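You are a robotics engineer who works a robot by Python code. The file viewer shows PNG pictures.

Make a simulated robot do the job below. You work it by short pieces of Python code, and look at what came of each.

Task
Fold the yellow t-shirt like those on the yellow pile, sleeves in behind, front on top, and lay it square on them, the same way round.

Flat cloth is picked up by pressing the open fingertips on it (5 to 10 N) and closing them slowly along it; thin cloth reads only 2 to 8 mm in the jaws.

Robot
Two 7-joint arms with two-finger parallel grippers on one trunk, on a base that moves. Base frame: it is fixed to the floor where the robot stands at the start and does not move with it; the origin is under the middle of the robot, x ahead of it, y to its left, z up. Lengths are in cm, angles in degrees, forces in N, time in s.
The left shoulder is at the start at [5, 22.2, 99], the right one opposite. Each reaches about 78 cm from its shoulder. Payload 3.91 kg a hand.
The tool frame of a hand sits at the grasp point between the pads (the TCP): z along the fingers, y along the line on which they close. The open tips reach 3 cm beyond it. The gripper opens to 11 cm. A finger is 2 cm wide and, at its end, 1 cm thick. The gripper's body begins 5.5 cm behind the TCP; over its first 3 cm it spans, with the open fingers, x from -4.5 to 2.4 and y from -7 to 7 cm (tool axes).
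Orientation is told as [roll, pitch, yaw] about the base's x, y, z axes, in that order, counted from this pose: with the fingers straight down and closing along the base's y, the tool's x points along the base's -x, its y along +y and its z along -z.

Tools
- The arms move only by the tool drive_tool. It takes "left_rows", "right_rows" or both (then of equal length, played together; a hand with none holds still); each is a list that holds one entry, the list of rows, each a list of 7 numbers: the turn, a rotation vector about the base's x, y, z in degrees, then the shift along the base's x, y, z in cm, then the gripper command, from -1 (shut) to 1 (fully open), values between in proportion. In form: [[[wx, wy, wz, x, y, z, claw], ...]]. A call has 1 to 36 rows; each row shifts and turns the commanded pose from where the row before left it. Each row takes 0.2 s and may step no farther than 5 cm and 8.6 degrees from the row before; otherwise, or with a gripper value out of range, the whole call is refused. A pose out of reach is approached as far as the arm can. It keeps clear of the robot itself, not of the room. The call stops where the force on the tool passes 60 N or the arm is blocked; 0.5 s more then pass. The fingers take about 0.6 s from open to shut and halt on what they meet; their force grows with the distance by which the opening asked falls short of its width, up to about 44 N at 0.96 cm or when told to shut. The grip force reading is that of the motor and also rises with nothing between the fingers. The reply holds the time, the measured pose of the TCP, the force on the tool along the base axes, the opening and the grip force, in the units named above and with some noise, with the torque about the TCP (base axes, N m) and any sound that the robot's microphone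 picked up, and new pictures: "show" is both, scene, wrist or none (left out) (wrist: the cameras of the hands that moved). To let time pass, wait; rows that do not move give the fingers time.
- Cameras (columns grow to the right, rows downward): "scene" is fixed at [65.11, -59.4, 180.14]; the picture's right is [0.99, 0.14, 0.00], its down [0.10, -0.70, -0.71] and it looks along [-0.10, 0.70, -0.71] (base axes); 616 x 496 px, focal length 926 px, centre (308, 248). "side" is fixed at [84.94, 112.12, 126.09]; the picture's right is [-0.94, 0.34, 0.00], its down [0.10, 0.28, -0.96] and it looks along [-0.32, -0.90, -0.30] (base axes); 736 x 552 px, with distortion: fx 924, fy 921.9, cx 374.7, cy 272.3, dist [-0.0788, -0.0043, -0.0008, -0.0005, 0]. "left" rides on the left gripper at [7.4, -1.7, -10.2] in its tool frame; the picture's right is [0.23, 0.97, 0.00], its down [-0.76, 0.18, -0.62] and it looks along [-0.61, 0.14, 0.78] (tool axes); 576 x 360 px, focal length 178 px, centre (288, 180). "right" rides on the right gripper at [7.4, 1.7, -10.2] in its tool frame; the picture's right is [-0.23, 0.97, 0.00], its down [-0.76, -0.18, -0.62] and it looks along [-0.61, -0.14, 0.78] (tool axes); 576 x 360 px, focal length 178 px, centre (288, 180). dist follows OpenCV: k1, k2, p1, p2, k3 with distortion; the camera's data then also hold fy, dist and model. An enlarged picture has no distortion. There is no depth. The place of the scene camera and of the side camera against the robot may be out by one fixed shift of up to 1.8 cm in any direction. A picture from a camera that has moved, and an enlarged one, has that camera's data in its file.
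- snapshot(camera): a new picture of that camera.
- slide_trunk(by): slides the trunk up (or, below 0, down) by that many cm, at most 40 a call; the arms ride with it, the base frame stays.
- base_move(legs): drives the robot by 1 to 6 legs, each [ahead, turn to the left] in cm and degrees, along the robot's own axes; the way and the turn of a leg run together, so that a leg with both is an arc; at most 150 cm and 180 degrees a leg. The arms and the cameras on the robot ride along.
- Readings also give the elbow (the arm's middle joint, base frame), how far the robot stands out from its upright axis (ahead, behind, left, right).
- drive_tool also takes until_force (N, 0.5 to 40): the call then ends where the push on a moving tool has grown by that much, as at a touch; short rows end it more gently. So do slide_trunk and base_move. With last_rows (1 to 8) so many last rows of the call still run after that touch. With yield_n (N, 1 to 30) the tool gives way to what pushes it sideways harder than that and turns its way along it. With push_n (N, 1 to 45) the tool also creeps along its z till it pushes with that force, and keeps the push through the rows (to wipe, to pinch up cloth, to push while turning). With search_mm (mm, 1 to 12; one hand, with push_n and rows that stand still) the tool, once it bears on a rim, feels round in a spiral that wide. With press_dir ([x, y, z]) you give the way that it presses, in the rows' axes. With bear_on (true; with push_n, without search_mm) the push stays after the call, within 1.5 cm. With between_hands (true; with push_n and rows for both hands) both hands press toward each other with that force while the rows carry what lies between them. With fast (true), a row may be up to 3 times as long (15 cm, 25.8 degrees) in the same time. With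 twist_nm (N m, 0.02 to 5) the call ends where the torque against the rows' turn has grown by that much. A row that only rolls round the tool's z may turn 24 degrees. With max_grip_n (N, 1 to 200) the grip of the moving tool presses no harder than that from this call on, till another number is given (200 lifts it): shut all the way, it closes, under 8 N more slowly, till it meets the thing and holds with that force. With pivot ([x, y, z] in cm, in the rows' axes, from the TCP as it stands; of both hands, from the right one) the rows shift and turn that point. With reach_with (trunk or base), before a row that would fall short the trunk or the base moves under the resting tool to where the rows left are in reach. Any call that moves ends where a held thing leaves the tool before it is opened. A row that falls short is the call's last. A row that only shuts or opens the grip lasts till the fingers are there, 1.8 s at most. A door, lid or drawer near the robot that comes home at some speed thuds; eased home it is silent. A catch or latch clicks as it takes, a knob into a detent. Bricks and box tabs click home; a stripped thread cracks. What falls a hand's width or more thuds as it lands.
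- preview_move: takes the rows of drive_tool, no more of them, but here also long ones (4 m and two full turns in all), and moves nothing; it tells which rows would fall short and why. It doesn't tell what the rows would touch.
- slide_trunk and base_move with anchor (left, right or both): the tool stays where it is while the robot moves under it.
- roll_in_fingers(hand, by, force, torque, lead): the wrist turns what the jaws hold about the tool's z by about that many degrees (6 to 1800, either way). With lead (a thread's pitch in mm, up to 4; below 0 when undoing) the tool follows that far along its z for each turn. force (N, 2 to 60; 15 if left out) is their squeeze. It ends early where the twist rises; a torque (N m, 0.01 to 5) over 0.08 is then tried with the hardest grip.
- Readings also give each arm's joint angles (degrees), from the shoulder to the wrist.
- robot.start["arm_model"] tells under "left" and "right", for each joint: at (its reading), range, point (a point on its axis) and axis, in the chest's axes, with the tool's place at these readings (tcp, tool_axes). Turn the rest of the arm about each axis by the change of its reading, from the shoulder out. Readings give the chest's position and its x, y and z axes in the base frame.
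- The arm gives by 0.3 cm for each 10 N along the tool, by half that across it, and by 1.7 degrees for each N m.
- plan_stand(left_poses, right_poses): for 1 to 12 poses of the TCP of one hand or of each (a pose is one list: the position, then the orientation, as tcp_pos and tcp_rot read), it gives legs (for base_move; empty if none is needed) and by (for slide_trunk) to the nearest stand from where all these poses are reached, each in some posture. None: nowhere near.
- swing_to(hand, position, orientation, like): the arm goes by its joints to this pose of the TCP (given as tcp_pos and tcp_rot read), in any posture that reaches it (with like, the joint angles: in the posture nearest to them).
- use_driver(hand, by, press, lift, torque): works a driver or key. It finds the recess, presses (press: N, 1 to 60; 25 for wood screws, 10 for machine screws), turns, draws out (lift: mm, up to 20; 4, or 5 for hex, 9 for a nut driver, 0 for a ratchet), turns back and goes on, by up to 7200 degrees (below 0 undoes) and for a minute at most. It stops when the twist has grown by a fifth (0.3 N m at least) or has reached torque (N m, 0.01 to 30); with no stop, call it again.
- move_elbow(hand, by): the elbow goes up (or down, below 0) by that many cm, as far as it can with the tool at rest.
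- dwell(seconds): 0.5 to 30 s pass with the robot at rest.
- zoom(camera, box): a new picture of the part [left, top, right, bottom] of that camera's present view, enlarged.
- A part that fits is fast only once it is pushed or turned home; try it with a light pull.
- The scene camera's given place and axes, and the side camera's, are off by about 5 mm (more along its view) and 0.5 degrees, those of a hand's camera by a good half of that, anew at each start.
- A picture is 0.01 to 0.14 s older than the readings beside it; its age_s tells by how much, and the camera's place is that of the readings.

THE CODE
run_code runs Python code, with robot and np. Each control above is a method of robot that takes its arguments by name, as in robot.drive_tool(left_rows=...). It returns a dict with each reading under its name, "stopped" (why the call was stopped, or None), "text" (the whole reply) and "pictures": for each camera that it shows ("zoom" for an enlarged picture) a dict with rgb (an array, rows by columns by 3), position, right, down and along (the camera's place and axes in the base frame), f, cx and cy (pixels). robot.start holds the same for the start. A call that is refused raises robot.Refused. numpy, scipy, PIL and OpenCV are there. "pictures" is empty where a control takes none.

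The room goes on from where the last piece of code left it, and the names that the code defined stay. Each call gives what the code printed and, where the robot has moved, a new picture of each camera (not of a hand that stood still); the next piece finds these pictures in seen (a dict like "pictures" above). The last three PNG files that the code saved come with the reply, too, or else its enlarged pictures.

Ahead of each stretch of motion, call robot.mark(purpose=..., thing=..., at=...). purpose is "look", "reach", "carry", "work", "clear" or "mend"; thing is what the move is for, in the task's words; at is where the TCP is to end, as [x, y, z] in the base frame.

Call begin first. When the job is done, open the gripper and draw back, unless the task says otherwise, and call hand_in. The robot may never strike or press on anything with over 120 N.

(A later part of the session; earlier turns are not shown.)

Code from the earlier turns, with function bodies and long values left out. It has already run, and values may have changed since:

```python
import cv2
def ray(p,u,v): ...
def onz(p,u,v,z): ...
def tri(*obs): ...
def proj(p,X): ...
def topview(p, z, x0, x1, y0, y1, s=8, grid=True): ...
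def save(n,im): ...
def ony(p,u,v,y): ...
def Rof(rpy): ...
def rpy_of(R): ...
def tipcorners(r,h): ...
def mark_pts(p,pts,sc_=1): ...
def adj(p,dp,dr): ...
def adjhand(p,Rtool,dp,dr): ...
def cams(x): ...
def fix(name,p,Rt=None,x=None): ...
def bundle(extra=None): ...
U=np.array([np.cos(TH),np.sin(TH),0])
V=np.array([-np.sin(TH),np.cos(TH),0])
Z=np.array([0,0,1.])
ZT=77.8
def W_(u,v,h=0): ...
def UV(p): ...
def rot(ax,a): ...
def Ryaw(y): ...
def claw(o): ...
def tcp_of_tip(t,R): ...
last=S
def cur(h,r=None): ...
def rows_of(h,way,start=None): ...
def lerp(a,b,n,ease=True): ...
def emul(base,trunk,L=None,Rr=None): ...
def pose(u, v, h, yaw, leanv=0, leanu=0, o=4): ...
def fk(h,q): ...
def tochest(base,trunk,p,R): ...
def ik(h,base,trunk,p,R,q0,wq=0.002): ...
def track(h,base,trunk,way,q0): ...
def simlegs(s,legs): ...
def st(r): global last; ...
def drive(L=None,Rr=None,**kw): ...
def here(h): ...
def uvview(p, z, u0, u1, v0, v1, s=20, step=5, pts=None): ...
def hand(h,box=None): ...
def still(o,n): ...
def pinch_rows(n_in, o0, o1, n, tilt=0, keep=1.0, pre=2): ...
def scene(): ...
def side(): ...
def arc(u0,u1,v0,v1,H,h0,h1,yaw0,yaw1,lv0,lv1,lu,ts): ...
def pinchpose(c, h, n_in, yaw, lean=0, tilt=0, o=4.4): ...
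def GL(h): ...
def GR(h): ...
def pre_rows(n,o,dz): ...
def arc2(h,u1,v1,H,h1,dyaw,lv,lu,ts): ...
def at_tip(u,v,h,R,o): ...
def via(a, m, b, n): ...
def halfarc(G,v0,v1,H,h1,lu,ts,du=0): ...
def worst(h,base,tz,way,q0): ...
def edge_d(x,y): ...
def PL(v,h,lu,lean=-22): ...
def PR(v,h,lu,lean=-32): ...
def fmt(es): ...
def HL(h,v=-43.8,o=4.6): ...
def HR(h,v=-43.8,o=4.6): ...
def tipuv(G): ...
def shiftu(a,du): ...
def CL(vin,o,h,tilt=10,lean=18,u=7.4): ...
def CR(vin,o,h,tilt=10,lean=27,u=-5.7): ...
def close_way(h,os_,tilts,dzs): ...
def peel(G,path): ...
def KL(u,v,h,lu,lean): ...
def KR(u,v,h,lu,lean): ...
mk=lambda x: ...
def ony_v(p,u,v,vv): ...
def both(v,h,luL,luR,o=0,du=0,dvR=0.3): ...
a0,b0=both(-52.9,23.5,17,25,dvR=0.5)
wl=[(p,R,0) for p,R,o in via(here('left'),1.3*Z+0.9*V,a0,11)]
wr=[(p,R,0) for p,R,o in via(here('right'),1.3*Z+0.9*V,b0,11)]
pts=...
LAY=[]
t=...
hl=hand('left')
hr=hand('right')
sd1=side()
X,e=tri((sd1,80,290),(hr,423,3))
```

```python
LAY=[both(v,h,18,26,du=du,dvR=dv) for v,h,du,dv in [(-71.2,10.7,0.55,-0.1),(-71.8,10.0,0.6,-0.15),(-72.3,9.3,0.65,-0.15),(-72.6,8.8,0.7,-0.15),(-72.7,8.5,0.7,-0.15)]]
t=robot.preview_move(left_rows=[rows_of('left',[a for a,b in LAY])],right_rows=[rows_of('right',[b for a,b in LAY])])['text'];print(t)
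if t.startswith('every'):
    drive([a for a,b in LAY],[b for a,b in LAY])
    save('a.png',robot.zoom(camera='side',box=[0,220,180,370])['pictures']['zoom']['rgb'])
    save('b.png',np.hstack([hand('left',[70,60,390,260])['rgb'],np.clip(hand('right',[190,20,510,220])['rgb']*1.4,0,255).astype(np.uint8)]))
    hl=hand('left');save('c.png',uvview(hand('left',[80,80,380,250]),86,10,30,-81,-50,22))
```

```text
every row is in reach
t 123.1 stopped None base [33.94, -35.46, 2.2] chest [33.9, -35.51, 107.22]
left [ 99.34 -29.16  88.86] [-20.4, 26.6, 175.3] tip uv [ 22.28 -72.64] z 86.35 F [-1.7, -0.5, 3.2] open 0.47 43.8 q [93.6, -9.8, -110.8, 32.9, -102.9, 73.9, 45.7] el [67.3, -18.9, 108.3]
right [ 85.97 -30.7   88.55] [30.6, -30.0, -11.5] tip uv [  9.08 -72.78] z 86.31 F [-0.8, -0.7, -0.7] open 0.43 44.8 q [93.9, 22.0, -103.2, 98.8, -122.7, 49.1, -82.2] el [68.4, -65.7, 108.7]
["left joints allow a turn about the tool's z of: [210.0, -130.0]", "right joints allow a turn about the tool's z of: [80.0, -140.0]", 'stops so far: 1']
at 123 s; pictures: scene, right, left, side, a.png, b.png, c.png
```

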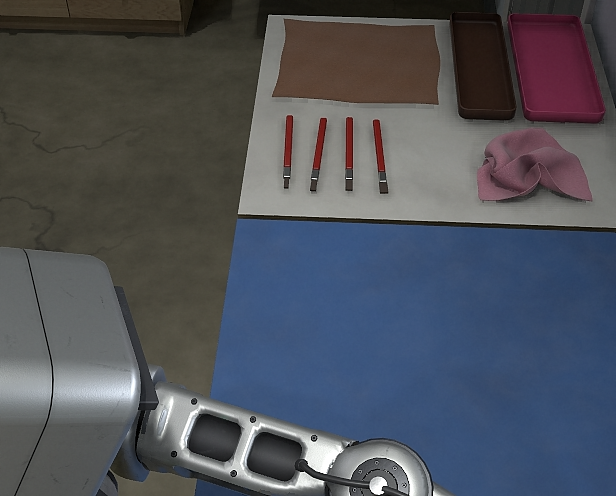

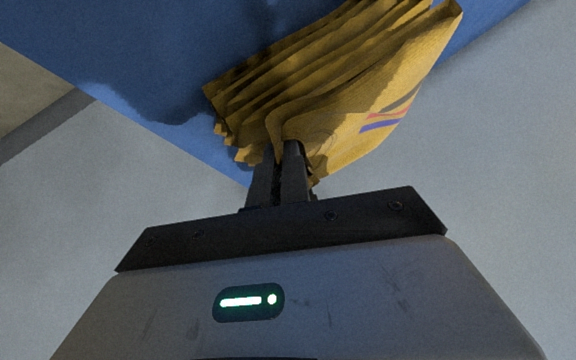

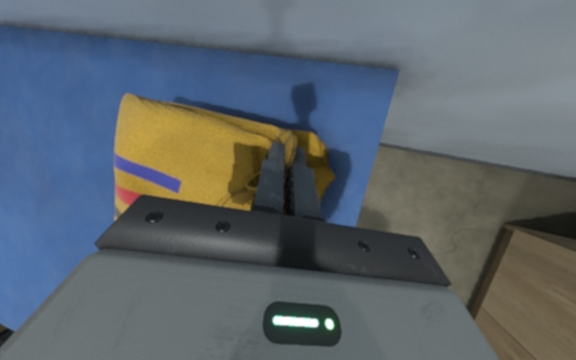

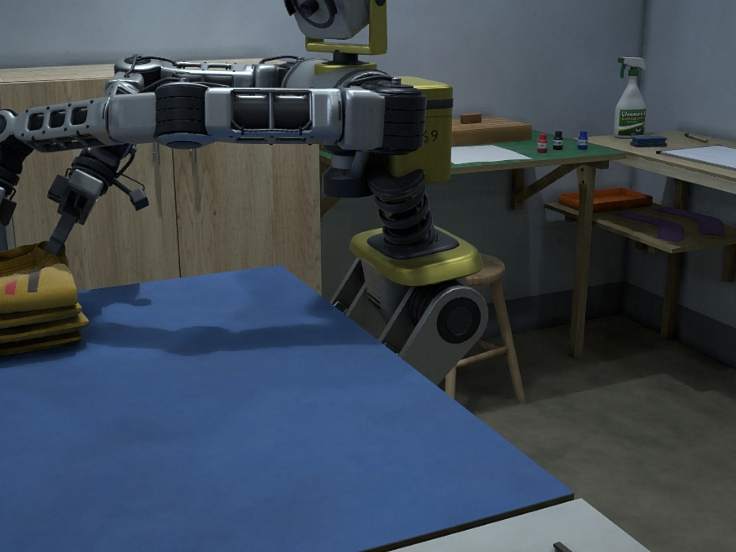

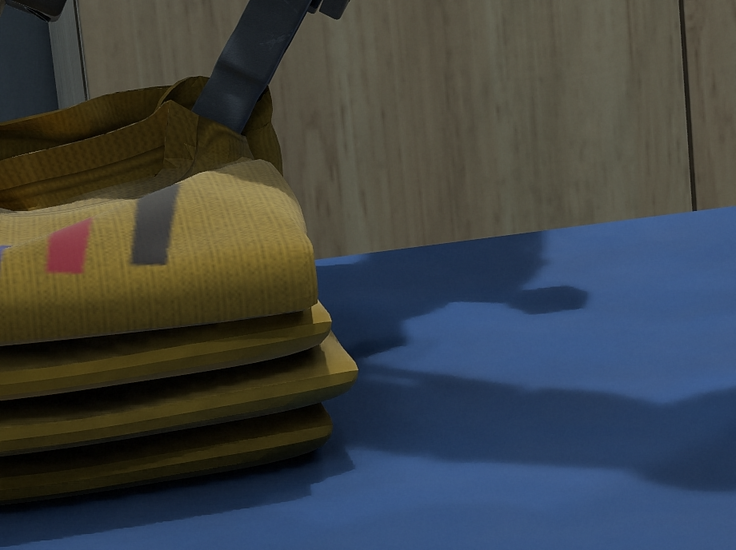

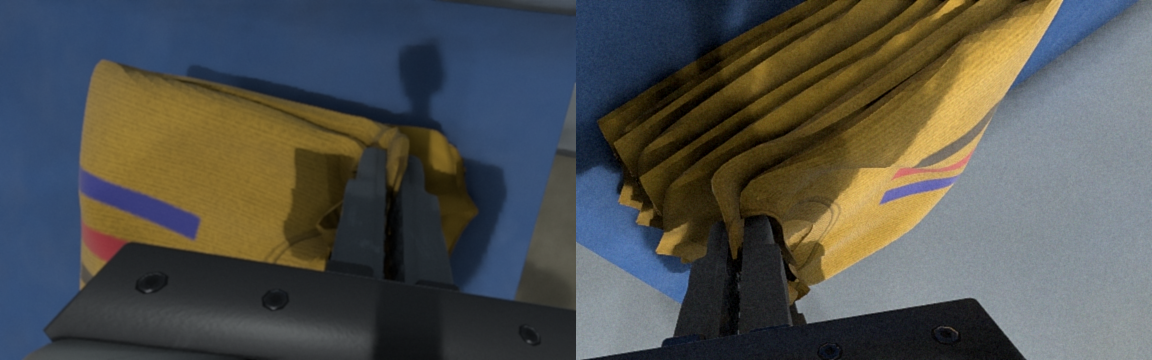

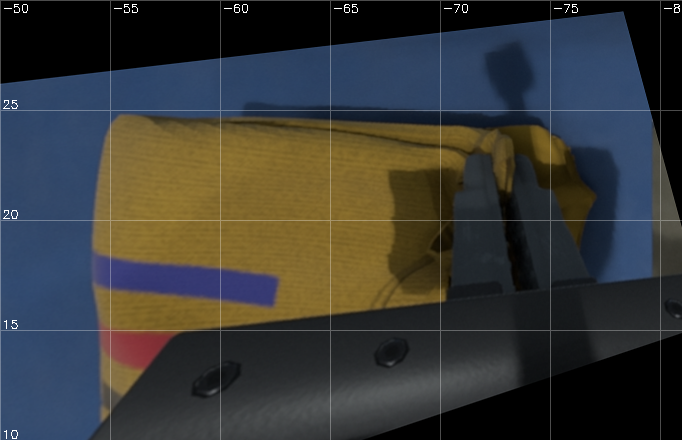

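```python
REL=[both(v,h,l,r,o,du=0.7,dvR=-0.15) for v,h,l,r,o in [(-73.1,8.45,18,26,1.4),(-73.65,8.4,17,24.5,2.4),(-74.3,8.4,15,22,3.0),(-75.2,8.35,12,19,3),(-76.2,8.3,9,16,3),(-77.2,8.3,6,13,3),(-78.2,8.5,3,10,3),(-79.1,9.1,0,7,3),(-79.7,10.5,-2,5,3.2),(-79.9,12.5,-3,4,3.6),(-79.7,14.5,-3,4,4.2),(-79.4,16,-3,4,4.8)]]
t=robot.preview_move(left_rows=[rows_of('left',[a for a,b in REL])],right_rows=[rows_of('right',[b for a,b in REL])])['text'];print(t)
if t.startswith('every'):
    robot.mark(purpose='clear',thing='folded yellow t-shirt on the yellow pile',at=[float(x) for x in REL[-1][0][0]])
    drive([a for a,b in REL],[b for a,b in REL])
    save('a.png',robot.zoom(camera='side',box=[0,235,150,365])['pictures']['zoom']['rgb'])
    save('b.png',np.hstack([hand('left',[70,70,350,250])['rgb'],np.clip(hand('right',[230,20,510,200])['rgb']*1.4,0,255).astype(np.uint8)]))
```

```text
every row is in reach
t 126.0 stopped None base [33.94, -35.46, 2.2] chest [33.91, -35.5, 107.17]
left [ 99.8  -34.98  96.43] [3.3, 27.7, -173.5] tip uv [ 22.23 -79.43] z 93.78 F [-1.9, -1.4, 0.3] open 4.79 0.0 q [99.1, -9.6, -98.7, 30.8, -94.1, 70.5, 46.1] el [67.0, -18.8, 111.5]
right [ 86.42 -36.5   96.27] [4.6, -34.2, 2.1] tip uv [  9.07 -79.54] z 93.80 F [-0.2, -0.6, -2.0] open 4.81 0.0 q [109.6, 21.6, -104.9, 99.0, -106.6, 68.3, -98.2] el [67.0, -65.6, 116.2]
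["left joints allow a turn about the tool's z of: [210.0, -120.0]", "right joints allow a turn about the tool's z of: [90.0, -70.0]", 'stops so far: 1']
at 126 s; pictures: scene, right, left, side, a.png, b.png
```

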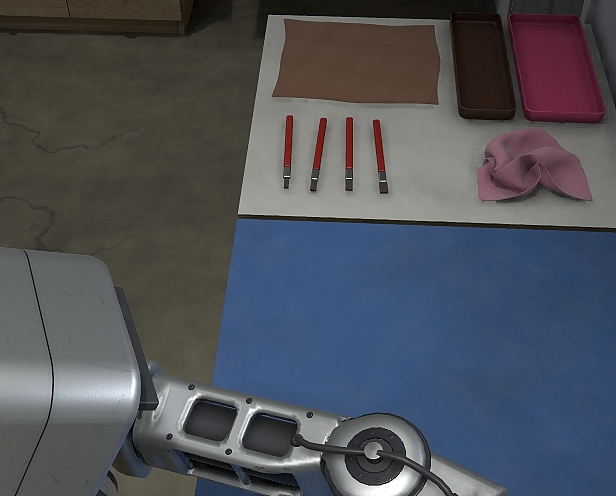

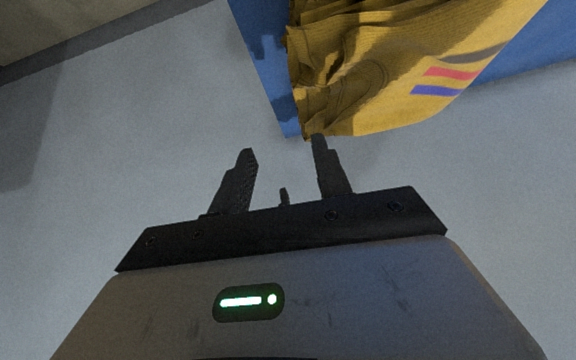

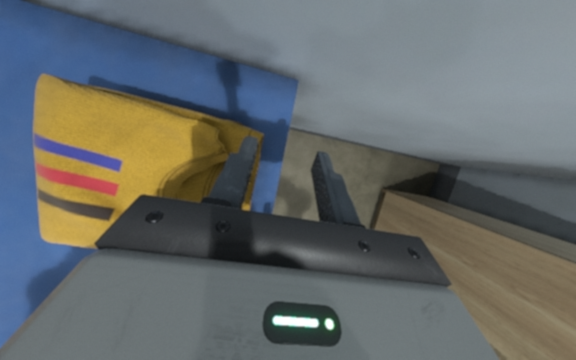

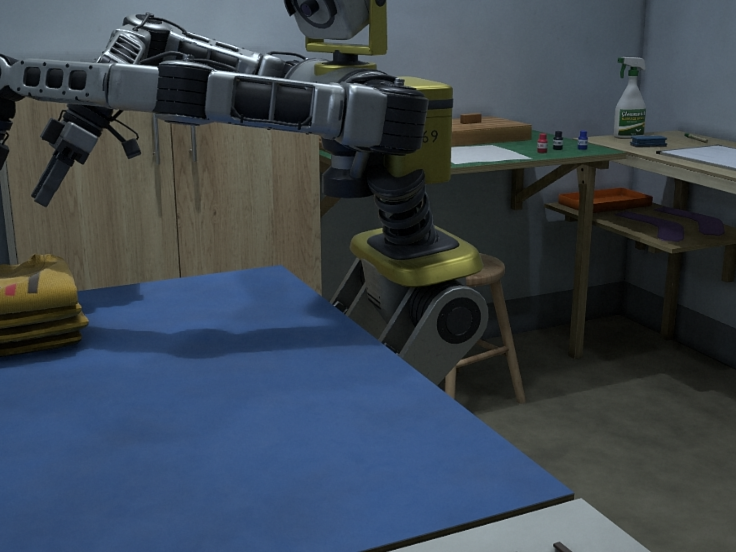

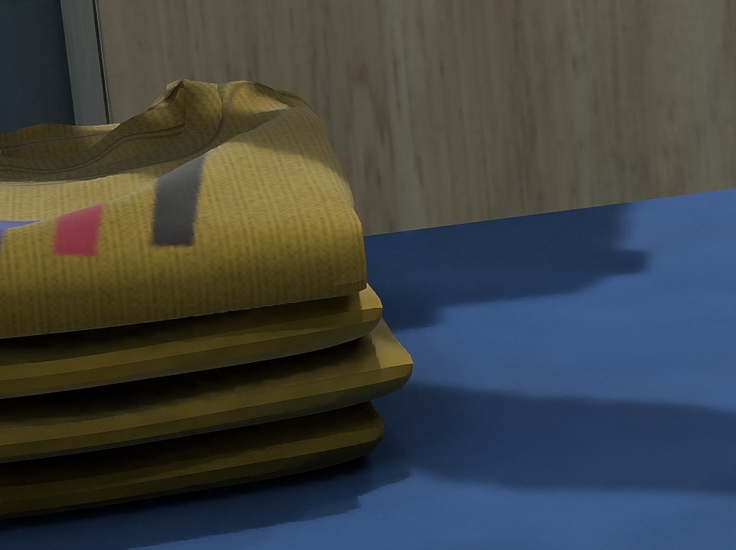

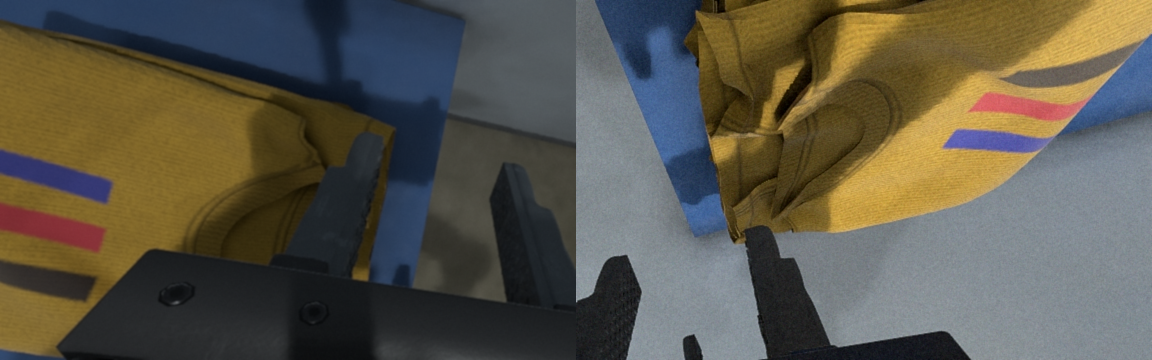

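```python
zA=hand('left',[20,60,310,260]);zB=hand('right',[260,0,560,170])
save('a.png',np.hstack([uvview(zA,85.5,2,29,-82,-51,20),uvview(zB,85.5,2,29,-82,-51,20)]))
save('b.png',cv2.resize(np.clip(hand('right',[270,0,420,150])['rgb']*1.6,0,255).astype(np.uint8),None,fx=1.8,fy=1.8))
save('c.png',cv2.resize(hand('left',[150,95,290,220])['rgb'],None,fx=1.8,fy=1.8))
```

```text
at 126 s; pictures: a.png, b.png, c.png
```

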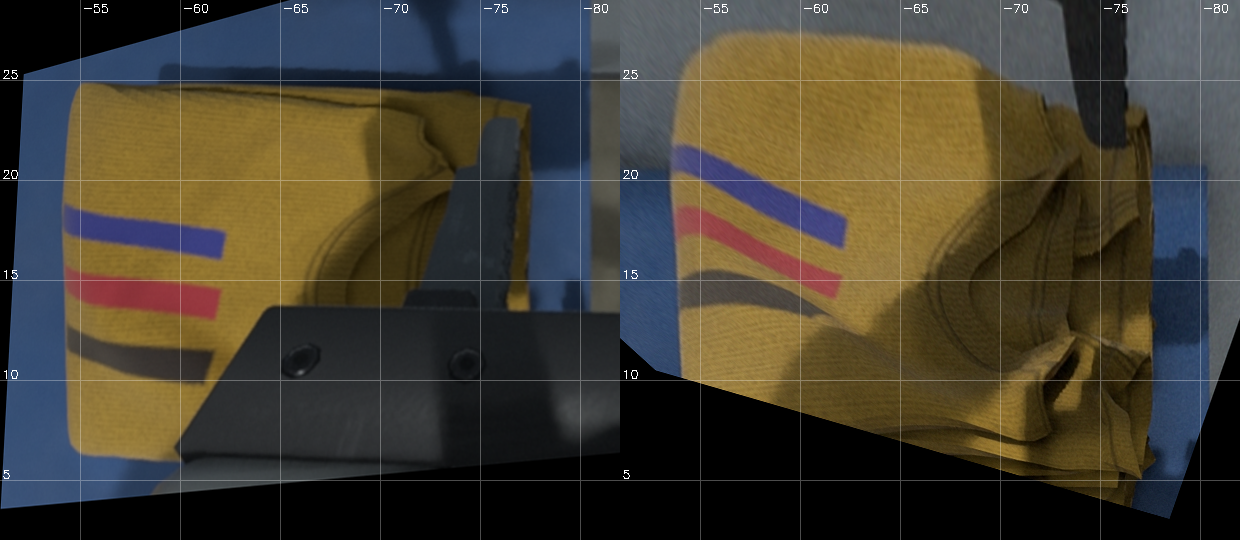

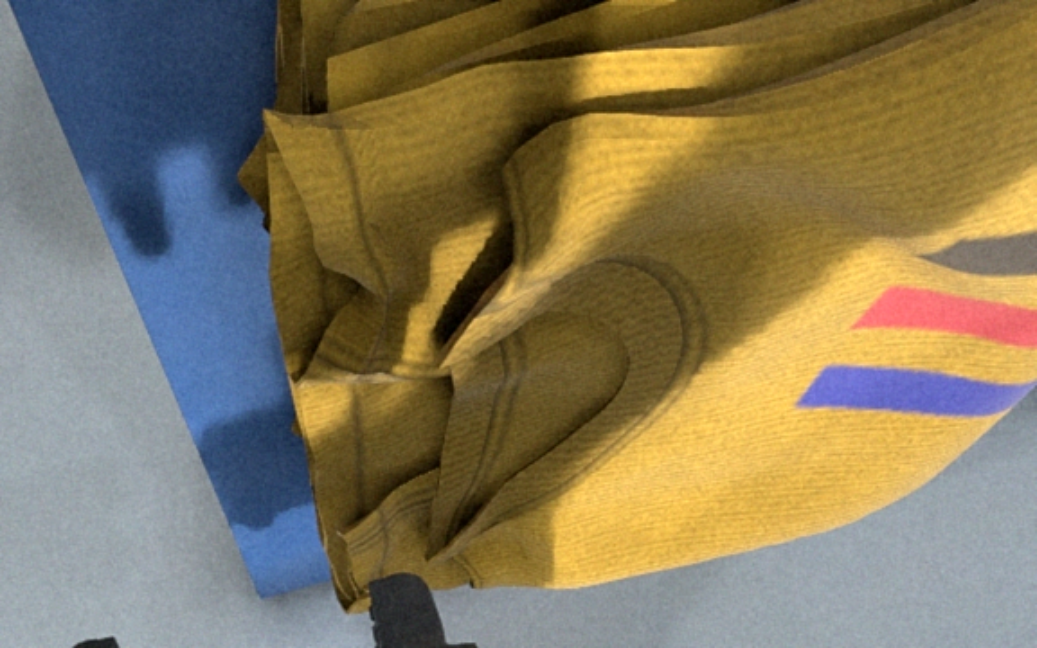

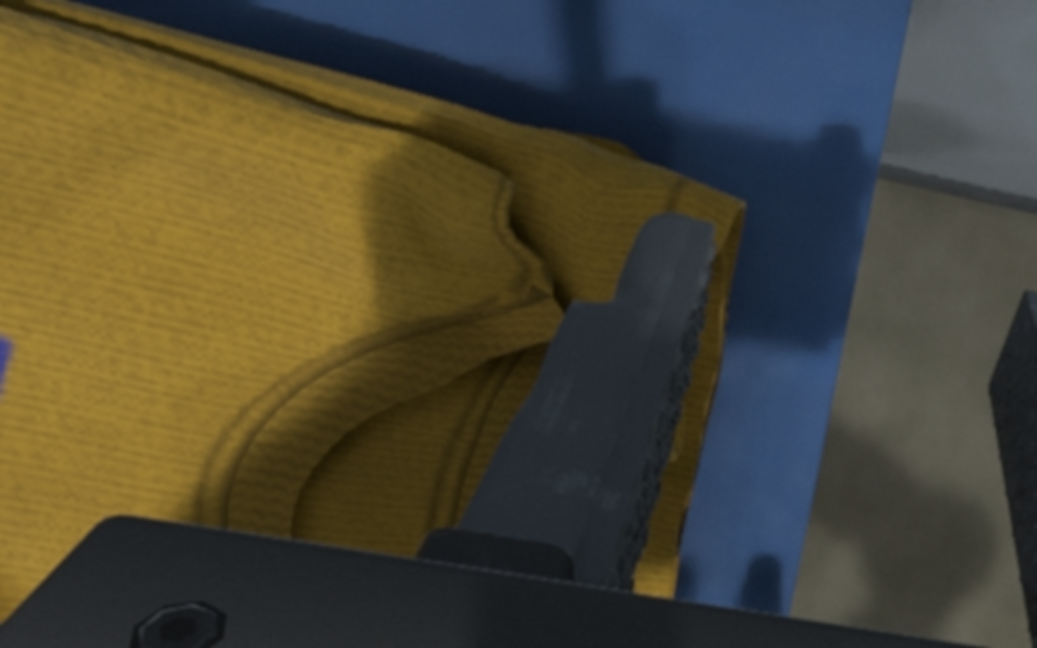

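```python
zR=hand('right',[270,0,420,150]);zL=hand('left',[150,95,290,220]);zS=fix('side',robot.zoom(camera='side',box=[0,235,150,365])['pictures']['zoom'])
f=lambda p,u,v:(p,u/1.8,v/1.8)
for n,o in [('near neck tip',[f(zR,443,368),(zS,183,81)]),('near shoulder',[f(zR,505,163),(zS,297,100)]),('near junction',[f(zR,517,285),(zS,222,84)]),('far neck tip',[f(zR,430,560),f(zL,565,312)]),('far shoulder',[f(zR,470,587),f(zL,508,178)]),('far hem corner',[f(zR,348,610),f(zL,743,205)]),
  ('blue top in',[f(zR,828,367),(zA,*proj(zA,W_(16.0,-62.1,7.7))[0])]),('front neck',[f(zR,628,362),f(zL,293,520)])]:
    X,e=tri(*o);print(n,UV(X),'h %.2f'%(X[2]-ZT),np.round(e,2))
for n,u,v in [('near hem corner',265,112),('near flap hem inner',297,378),('near flap under shoulder',440,290)]:
    print(n,[UV(onz(zR,u/1.8,v/1.8,ZT+h)) for h in(6.5,7.2,8)])
save('a.png',np.clip(robot.zoom(camera='side',box=[0,240,90,300])['pictures']['zoom']['rgb']*1.6,0,255).astype(np.uint8))
```

```text
near neck tip [ 10.78 -74.02] h 9.05 [0. 0.]
near shoulder [  7.06 -72.7 ] h 8.23 [0.02 0.02]
near junction [  9.41 -72.46] h 9.05 [0.23 0.23]
far neck tip [ 20.38 -73.93] h 8.27 [0.09 0.09]
far shoulder [ 23.12 -72.31] h 8.27 [0.1 0.1]
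far hem corner [ 23.67 -77.32] h 7.55 [0.15 0.15]
blue top in [ 16.13 -62.39] h 8.13 [0.02 0.02]
front neck [ 14.16 -68.33] h 7.61 [0.06 0.06]
near hem corner [array([  5.88, -76.92]), array([  5.44, -76.97]), array([  4.93, -77.03])]
near flap hem inner [array([ 12.37, -77.31]), array([ 11.65, -77.34]), array([ 10.83, -77.38])]
near flap under shoulder [array([ 11.02, -73.42]), array([ 10.36, -73.62]), array([  9.61, -73.84])]
at 126 s; pictures: a.png
```

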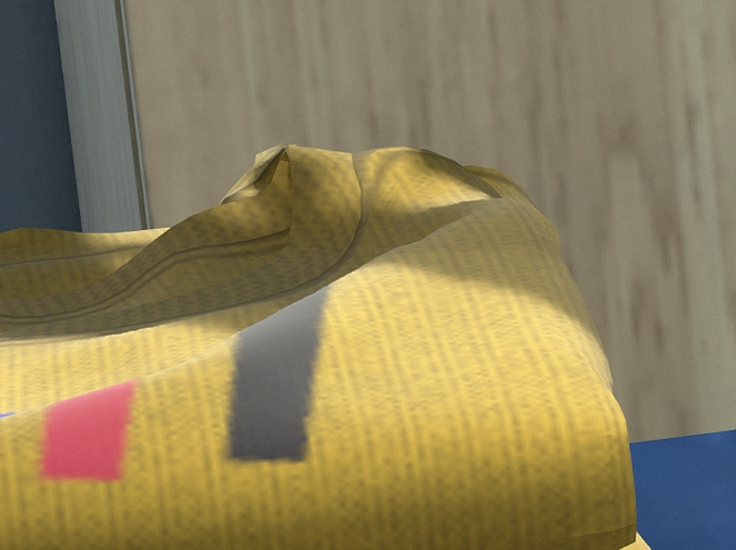

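```python
def ML(v,h,o,lu=-6,u=22.1,lean=22): p,R,_=KL(u,v,h,lu,lean);return (p,R,o)
def MR(v,h,o,lu=-6,u=8.5,lean=27): p,R,_=KR(u,v,h,lu,lean);return (p,R,o)
wl=via(here('left'),1.2*Z+1.0*V,ML(-71.9,9.4,4.7),8)+[ML(-71.9,8.6,4.7),ML(-71.9,8.1,4.7),ML(-71.9,7.8,4.7)]
wr=via(here('right'),1.2*Z+1.0*V,MR(-71.9,9.6,4.7),8)+[MR(-71.9,8.8,4.7),MR(-71.9,8.25,4.7),MR(-71.9,7.9,4.7)]
fut=[(-70,7.8,0,-6),(-68,15,0,0),(-71,13,0,3),(-73.6,8.3,0,8),(-76,8.2,3,4),(-80,9,3,-6)]
t=robot.preview_move(left_rows=[rows_of('left',wl+[ML(*a) for a in fut])],right_rows=[rows_of('right',wr+[MR(*a) for a in fut])])['text'];print(t)
for ll,lr in((24,29),(26,31)):
    print(ll,robot.preview_move(left_rows=[rows_of('left',wl+[ML(*a,lean=ll) for a in fut])],right_rows=[rows_of('right',wr+[MR(*a,lean=lr) for a in fut])])['text'])
```

```text
every row is in reach
24 every row is in reach
26 every row is in reach
at 126 s; pictures: scene, side
```

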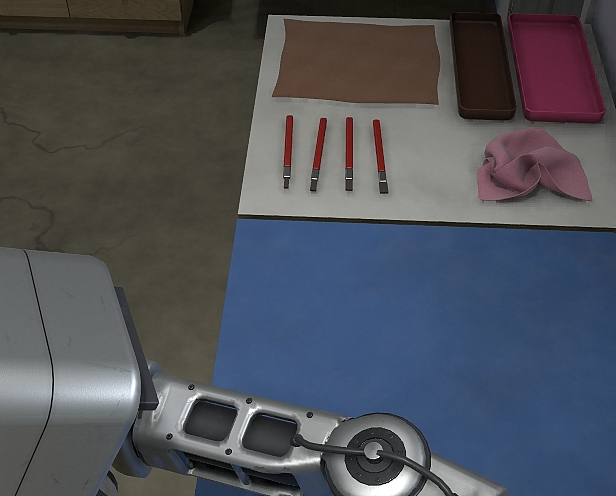

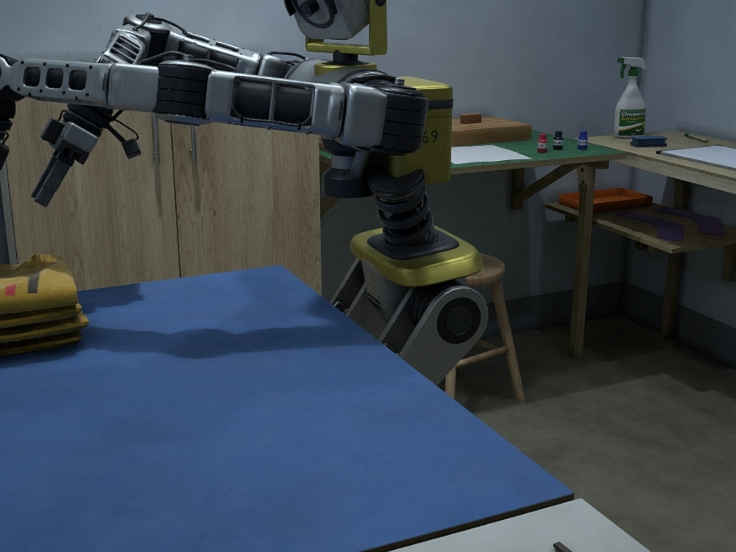

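```python
robot.mark(purpose='mend',thing='shoulders of the yellow t-shirt, to draw the collar level with the hem',at=[float(x) for x in wl[-1][0]])
drive(wl,wr)
def br(im,k): return np.clip(im*k,0,255).astype(np.uint8)
save('b.png',cv2.resize(br(hand('right',[200,70,400,195])['rgb'],1.7),None,fx=1.7,fy=1.7))
save('c.png',cv2.resize(br(hand('left',[190,90,390,215])['rgb'],1.3),None,fx=1.7,fy=1.7))
save('a.png',br(robot.zoom(camera='side',box=[0,230,120,320])['pictures']['zoom']['rgb'],1.5))
```

```text
t 128.8 stopped None base [33.94, -35.46, 2.2] chest [33.87, -35.51, 107.18]
left [ 99.33 -27.24  88.56] [6.2, 22.1, -173.1] tip uv [ 22.15 -71.83] z 85.80 F [-0.5, -1.7, 3.3] open 4.79 0.1 q [92.3, 6.1, -98.9, 45.1, -93.5, 65.3, 44.8] el [67.7, -10.7, 108.0]
right [ 85.47 -28.52  88.42] [-6.3, -26.9, 7.6] tip uv [  8.46 -71.93] z 85.76 F [-1.3, 0.7, 1.0] open 4.52 0.1 q [101.5, -0.1, -108.5, 79.4, -103.4, 73.4, -100.2] el [69.0, -54.4, 112.5]
["left joints allow a turn about the tool's z of: [210.0, -120.0]", "right joints allow a turn about the tool's z of: [130.0, -70.0]", 'stops so far: 1']
at 129 s; pictures: scene, right, left, side, b.png, c.png, a.png
```

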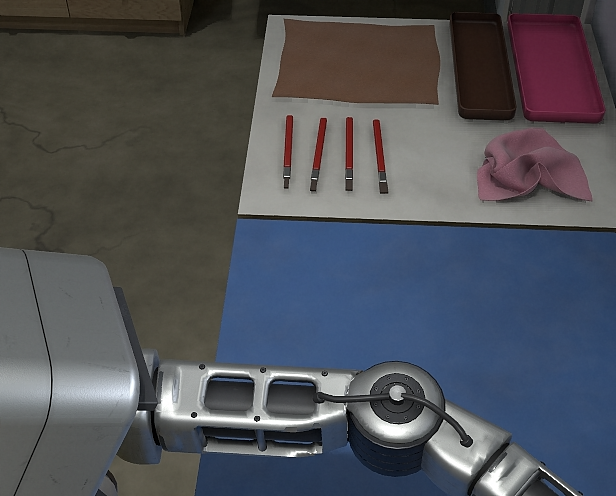

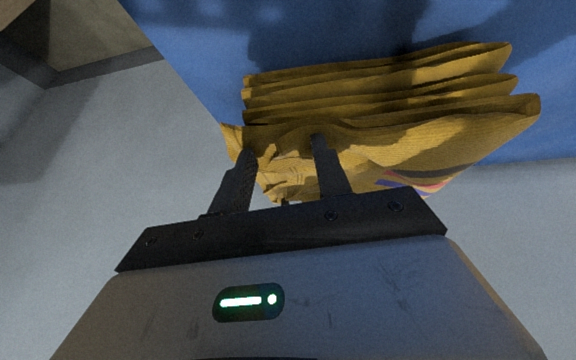

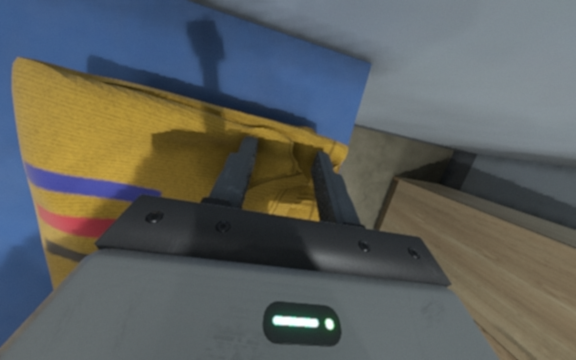

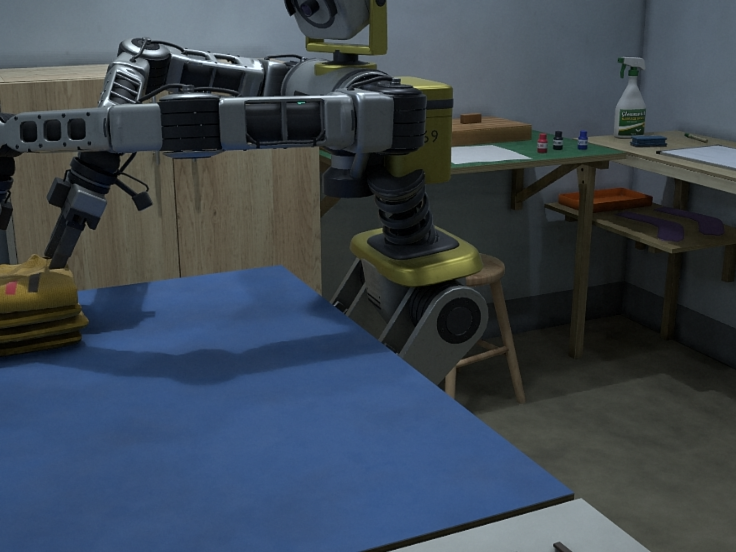

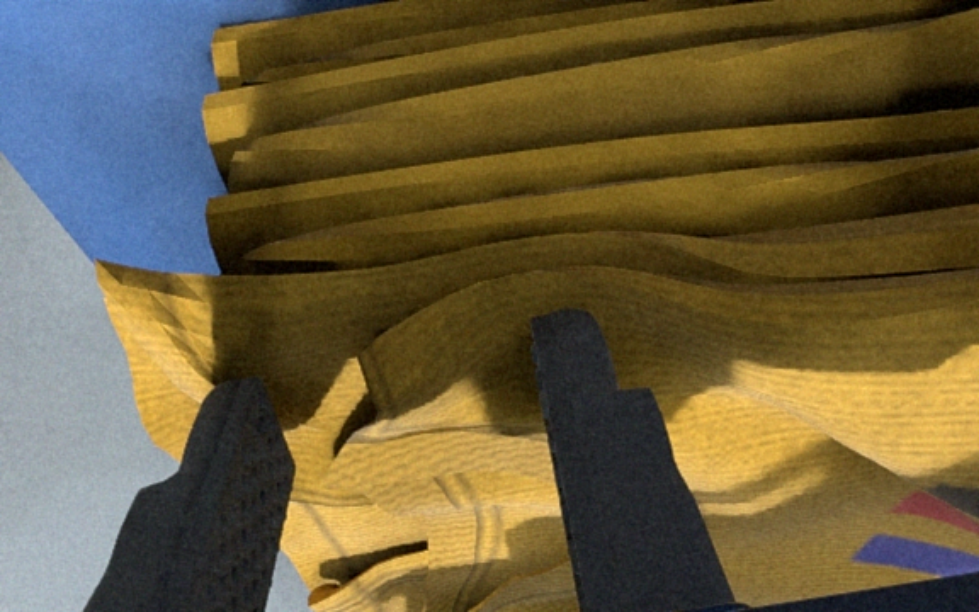

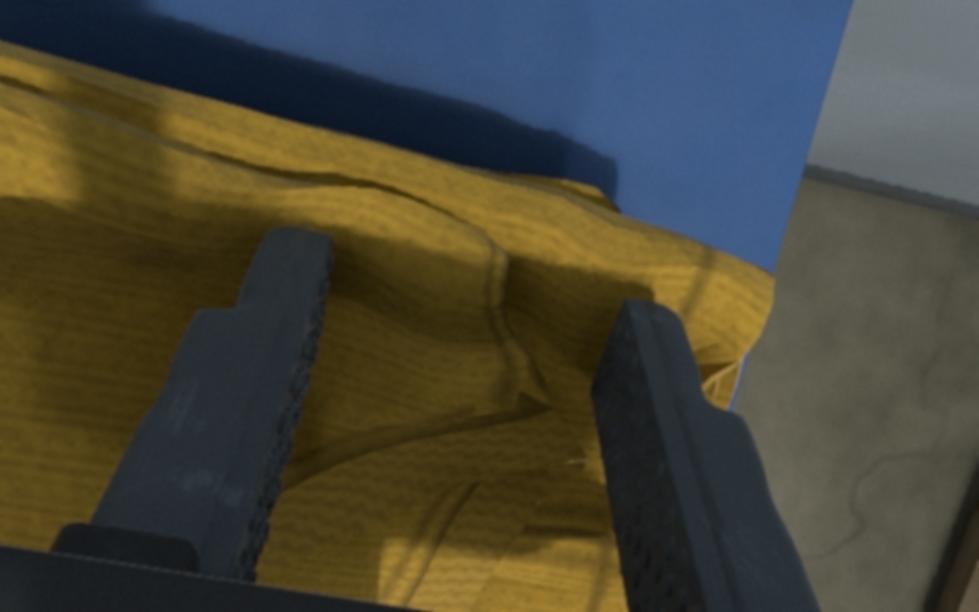

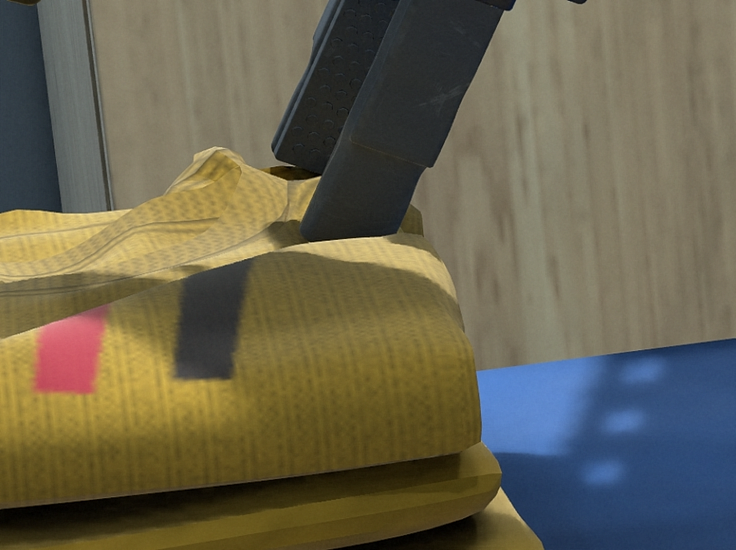

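```python
def close_way2(h,os_,tilts,dzs,dvs=None):
    p0,R0_=cur(h);o0=last[h+'_opening'];y=R0_[:,1];s=np.sign(y@V)  # s*y points to the inner (+v) finger
    pin=p0+3*R0_[:,2]+s*y*o0/2;out=[]
    for i,(o,dt,dz) in enumerate(zip(os_,tilts,dzs)):
        R=rot(U,dt)@R0_;tip=pin+dz*Z-s*R[:,1]*o/2+(dvs[i] if dvs else 0)*V
        out.append((tcp_of_tip(tip,R),R,o))
    return out
os_=[4.6,4.3,3.9,3.5,3.1,2.7,2.3,1.9];tl=[2.5,5,6.5,7,7,7,7,7];dz=[-0.03,-0.06,-0.08,-0.08,-0.08,-0.08,-0.08,-0.08]
drive(close_way2('left',os_,tl,dz),close_way2('right',os_,tl,dz))
save('b.png',cv2.resize(br(hand('right',[200,70,400,195])['rgb'],1.7),None,fx=1.7,fy=1.7))
save('c.png',cv2.resize(br(hand('left',[190,90,390,215])['rgb'],1.3),None,fx=1.7,fy=1.7))
```

```text
t 131.5 stopped None base [33.94, -35.46, 2.2] chest [33.87, -35.53, 107.18]
left [ 99.24 -26.3   88.21] [-0.9, 22.4, -175.9] tip uv [ 22.15 -70.57] z 85.44 F [-1.4, -4.5, 4.7] open 1.89 0.0 q [92.9, 4.2, -101.8, 43.7, -95.7, 68.1, 44.6] el [67.8, -11.7, 108.3]
right [ 85.38 -27.64  88.09] [1.3, -27.0, 4.2] tip uv [  8.44 -70.73] z 85.42 F [-0.9, -1.1, 0.8] open 1.94 0.1 q [100.0, 2.4, -106.9, 81.4, -104.7, 68.6, -97.8] el [69.2, -55.7, 111.8]
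["left joints allow a turn about the tool's z of: [210.0, -120.0]", "right joints allow a turn about the tool's z of: [120.0, -70.0]", 'stops so far: 1']
at 133 s; pictures: scene, right, left, side, b.png, c.png
```

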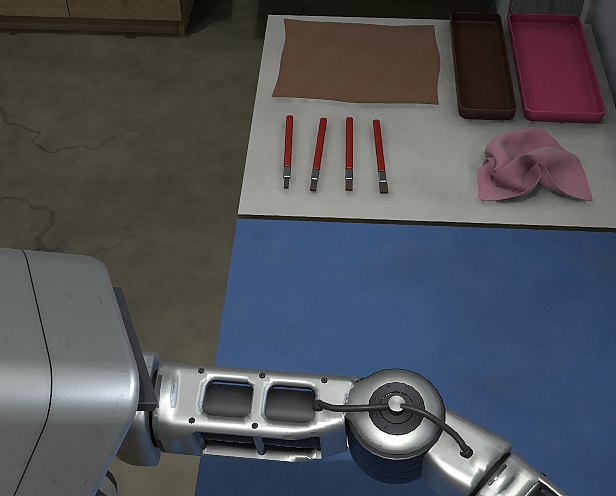

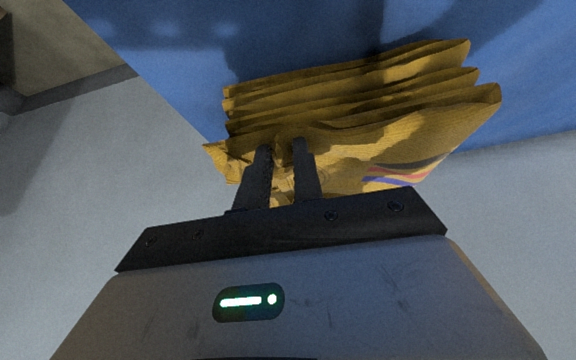

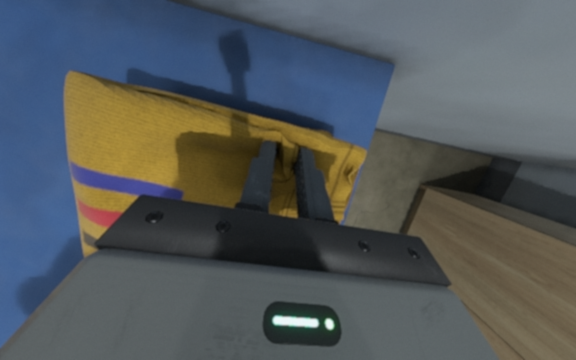

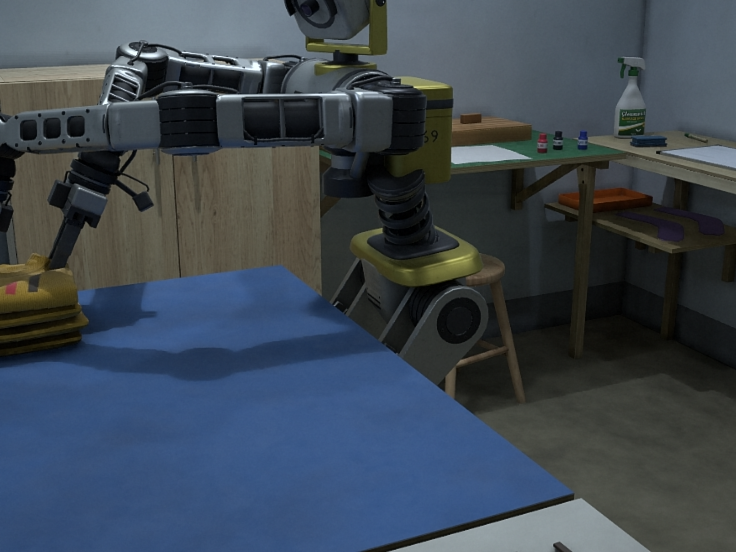

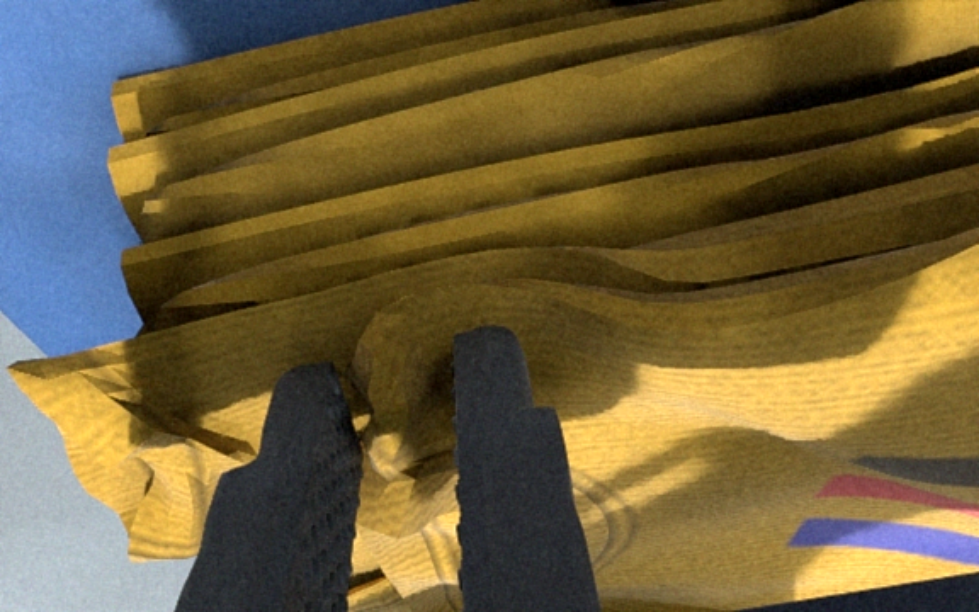

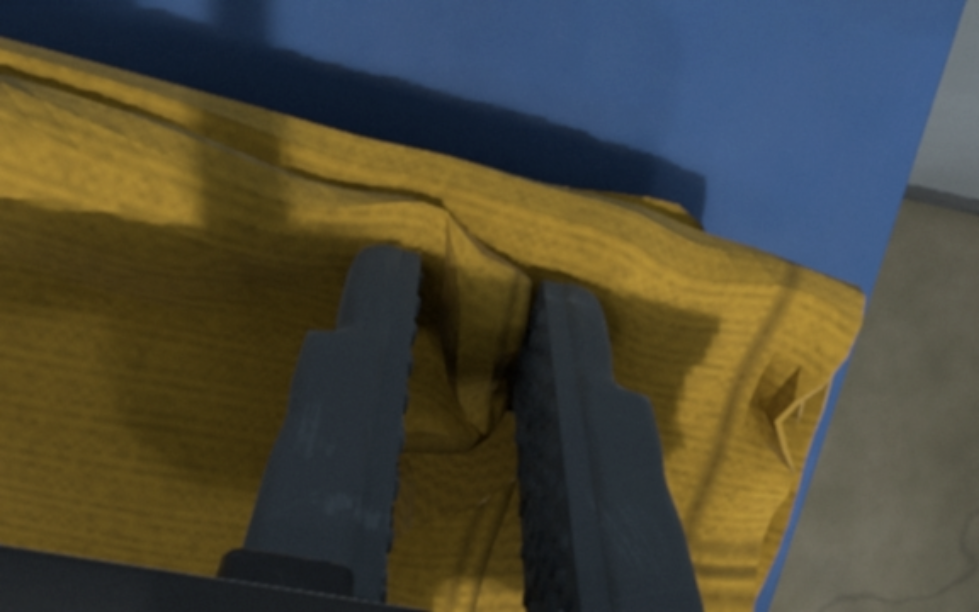

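```python
def shut(h):
    w=close_way2(h,[1.4,0.9,0.4],[0,0,0],[0,0,0],[-0.1,-0.25,-0.4]);return w[:2]+[(w[2][0],w[2][1],0)]*3
drive(shut('left'),shut('right'))
G1,G2=here('left'),here('right')
PATH=[(0,0.5,0),(-0.1,1.4,0.5),(-0.3,2.5,1),(-0.5,3.5,1.5),(-0.7,4.3,2)]
drive(peel(G1,PATH),peel(G2,PATH))
save('b.png',cv2.resize(br(hand('right',[170,0,520,218])['rgb'],1.7),None,fx=1.7,fy=1.7))
save('c.png',cv2.resize(br(hand('left',[70,60,390,260])['rgb'],1.3),None,fx=1.7,fy=1.7))
save('a.png',br(robot.zoom(camera='side',box=[0,210,160,360])['pictures']['zoom']['rgb'],1.5))
```

```text
t 136.6 stopped None base [33.94, -35.46, 2.2] chest [33.86, -35.53, 107.18]
left [ 99.19 -25.99  88.24] [-0.9, 22.3, -175.7] tip uv [ 22.12 -70.26] z 85.46 F [-2.0, -4.4, 4.3] open 0.4 13.3 q [93.0, 4.7, -101.8, 44.0, -95.7, 68.3, 44.6] el [67.8, -11.4, 108.3]
right [ 85.38 -27.21  88.12] [1.3, -27.2, 4.2] tip uv [  8.49 -70.3 ] z 85.45 F [-1.8, -0.5, 0.6] open 0.32 44.2 q [99.9, 1.6, -106.8, 80.7, -104.8, 68.6, -97.7] el [69.2, -55.3, 111.7]
["left joints allow a turn about the tool's z of: [210.0, -120.0]", "right joints allow a turn about the tool's z of: [120.0, -70.0]", 'stops so far: 1']
t 138.2 stopped None base [33.94, -35.46, 2.2] chest [33.91, -35.5, 107.17]
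left [ 99.25 -26.63  92.34] [-3.1, 22.0, -176.4] tip uv [ 22.11 -70.8 ] z 89.56 F [-1.6, -0.3, -0.2] open 0.38 13.6 q [96.8, 1.8, -100.8, 40.5, -94.4, 73.7, 42.5] el [67.7, -12.9, 110.3]
right [ 85.47 -27.98  92.37] [3.3, -27.0, 3.4] tip uv [  8.51 -70.99] z 89.70 F [-1.3, 0.0, -2.0] open 0.32 44.0 q [103.6, 4.9, -103.3, 83.0, -101.3, 70.7, -99.9] el [68.9, -56.9, 113.8]
["left joints allow a turn about the tool's z of: [210.0, -130.0]", "right joints allow a turn about the tool's z of: [100.0, -70.0]", 'stops so far: 1']
at 138 s; pictures: scene, right, left, side, b.png, c.png, a.png
```

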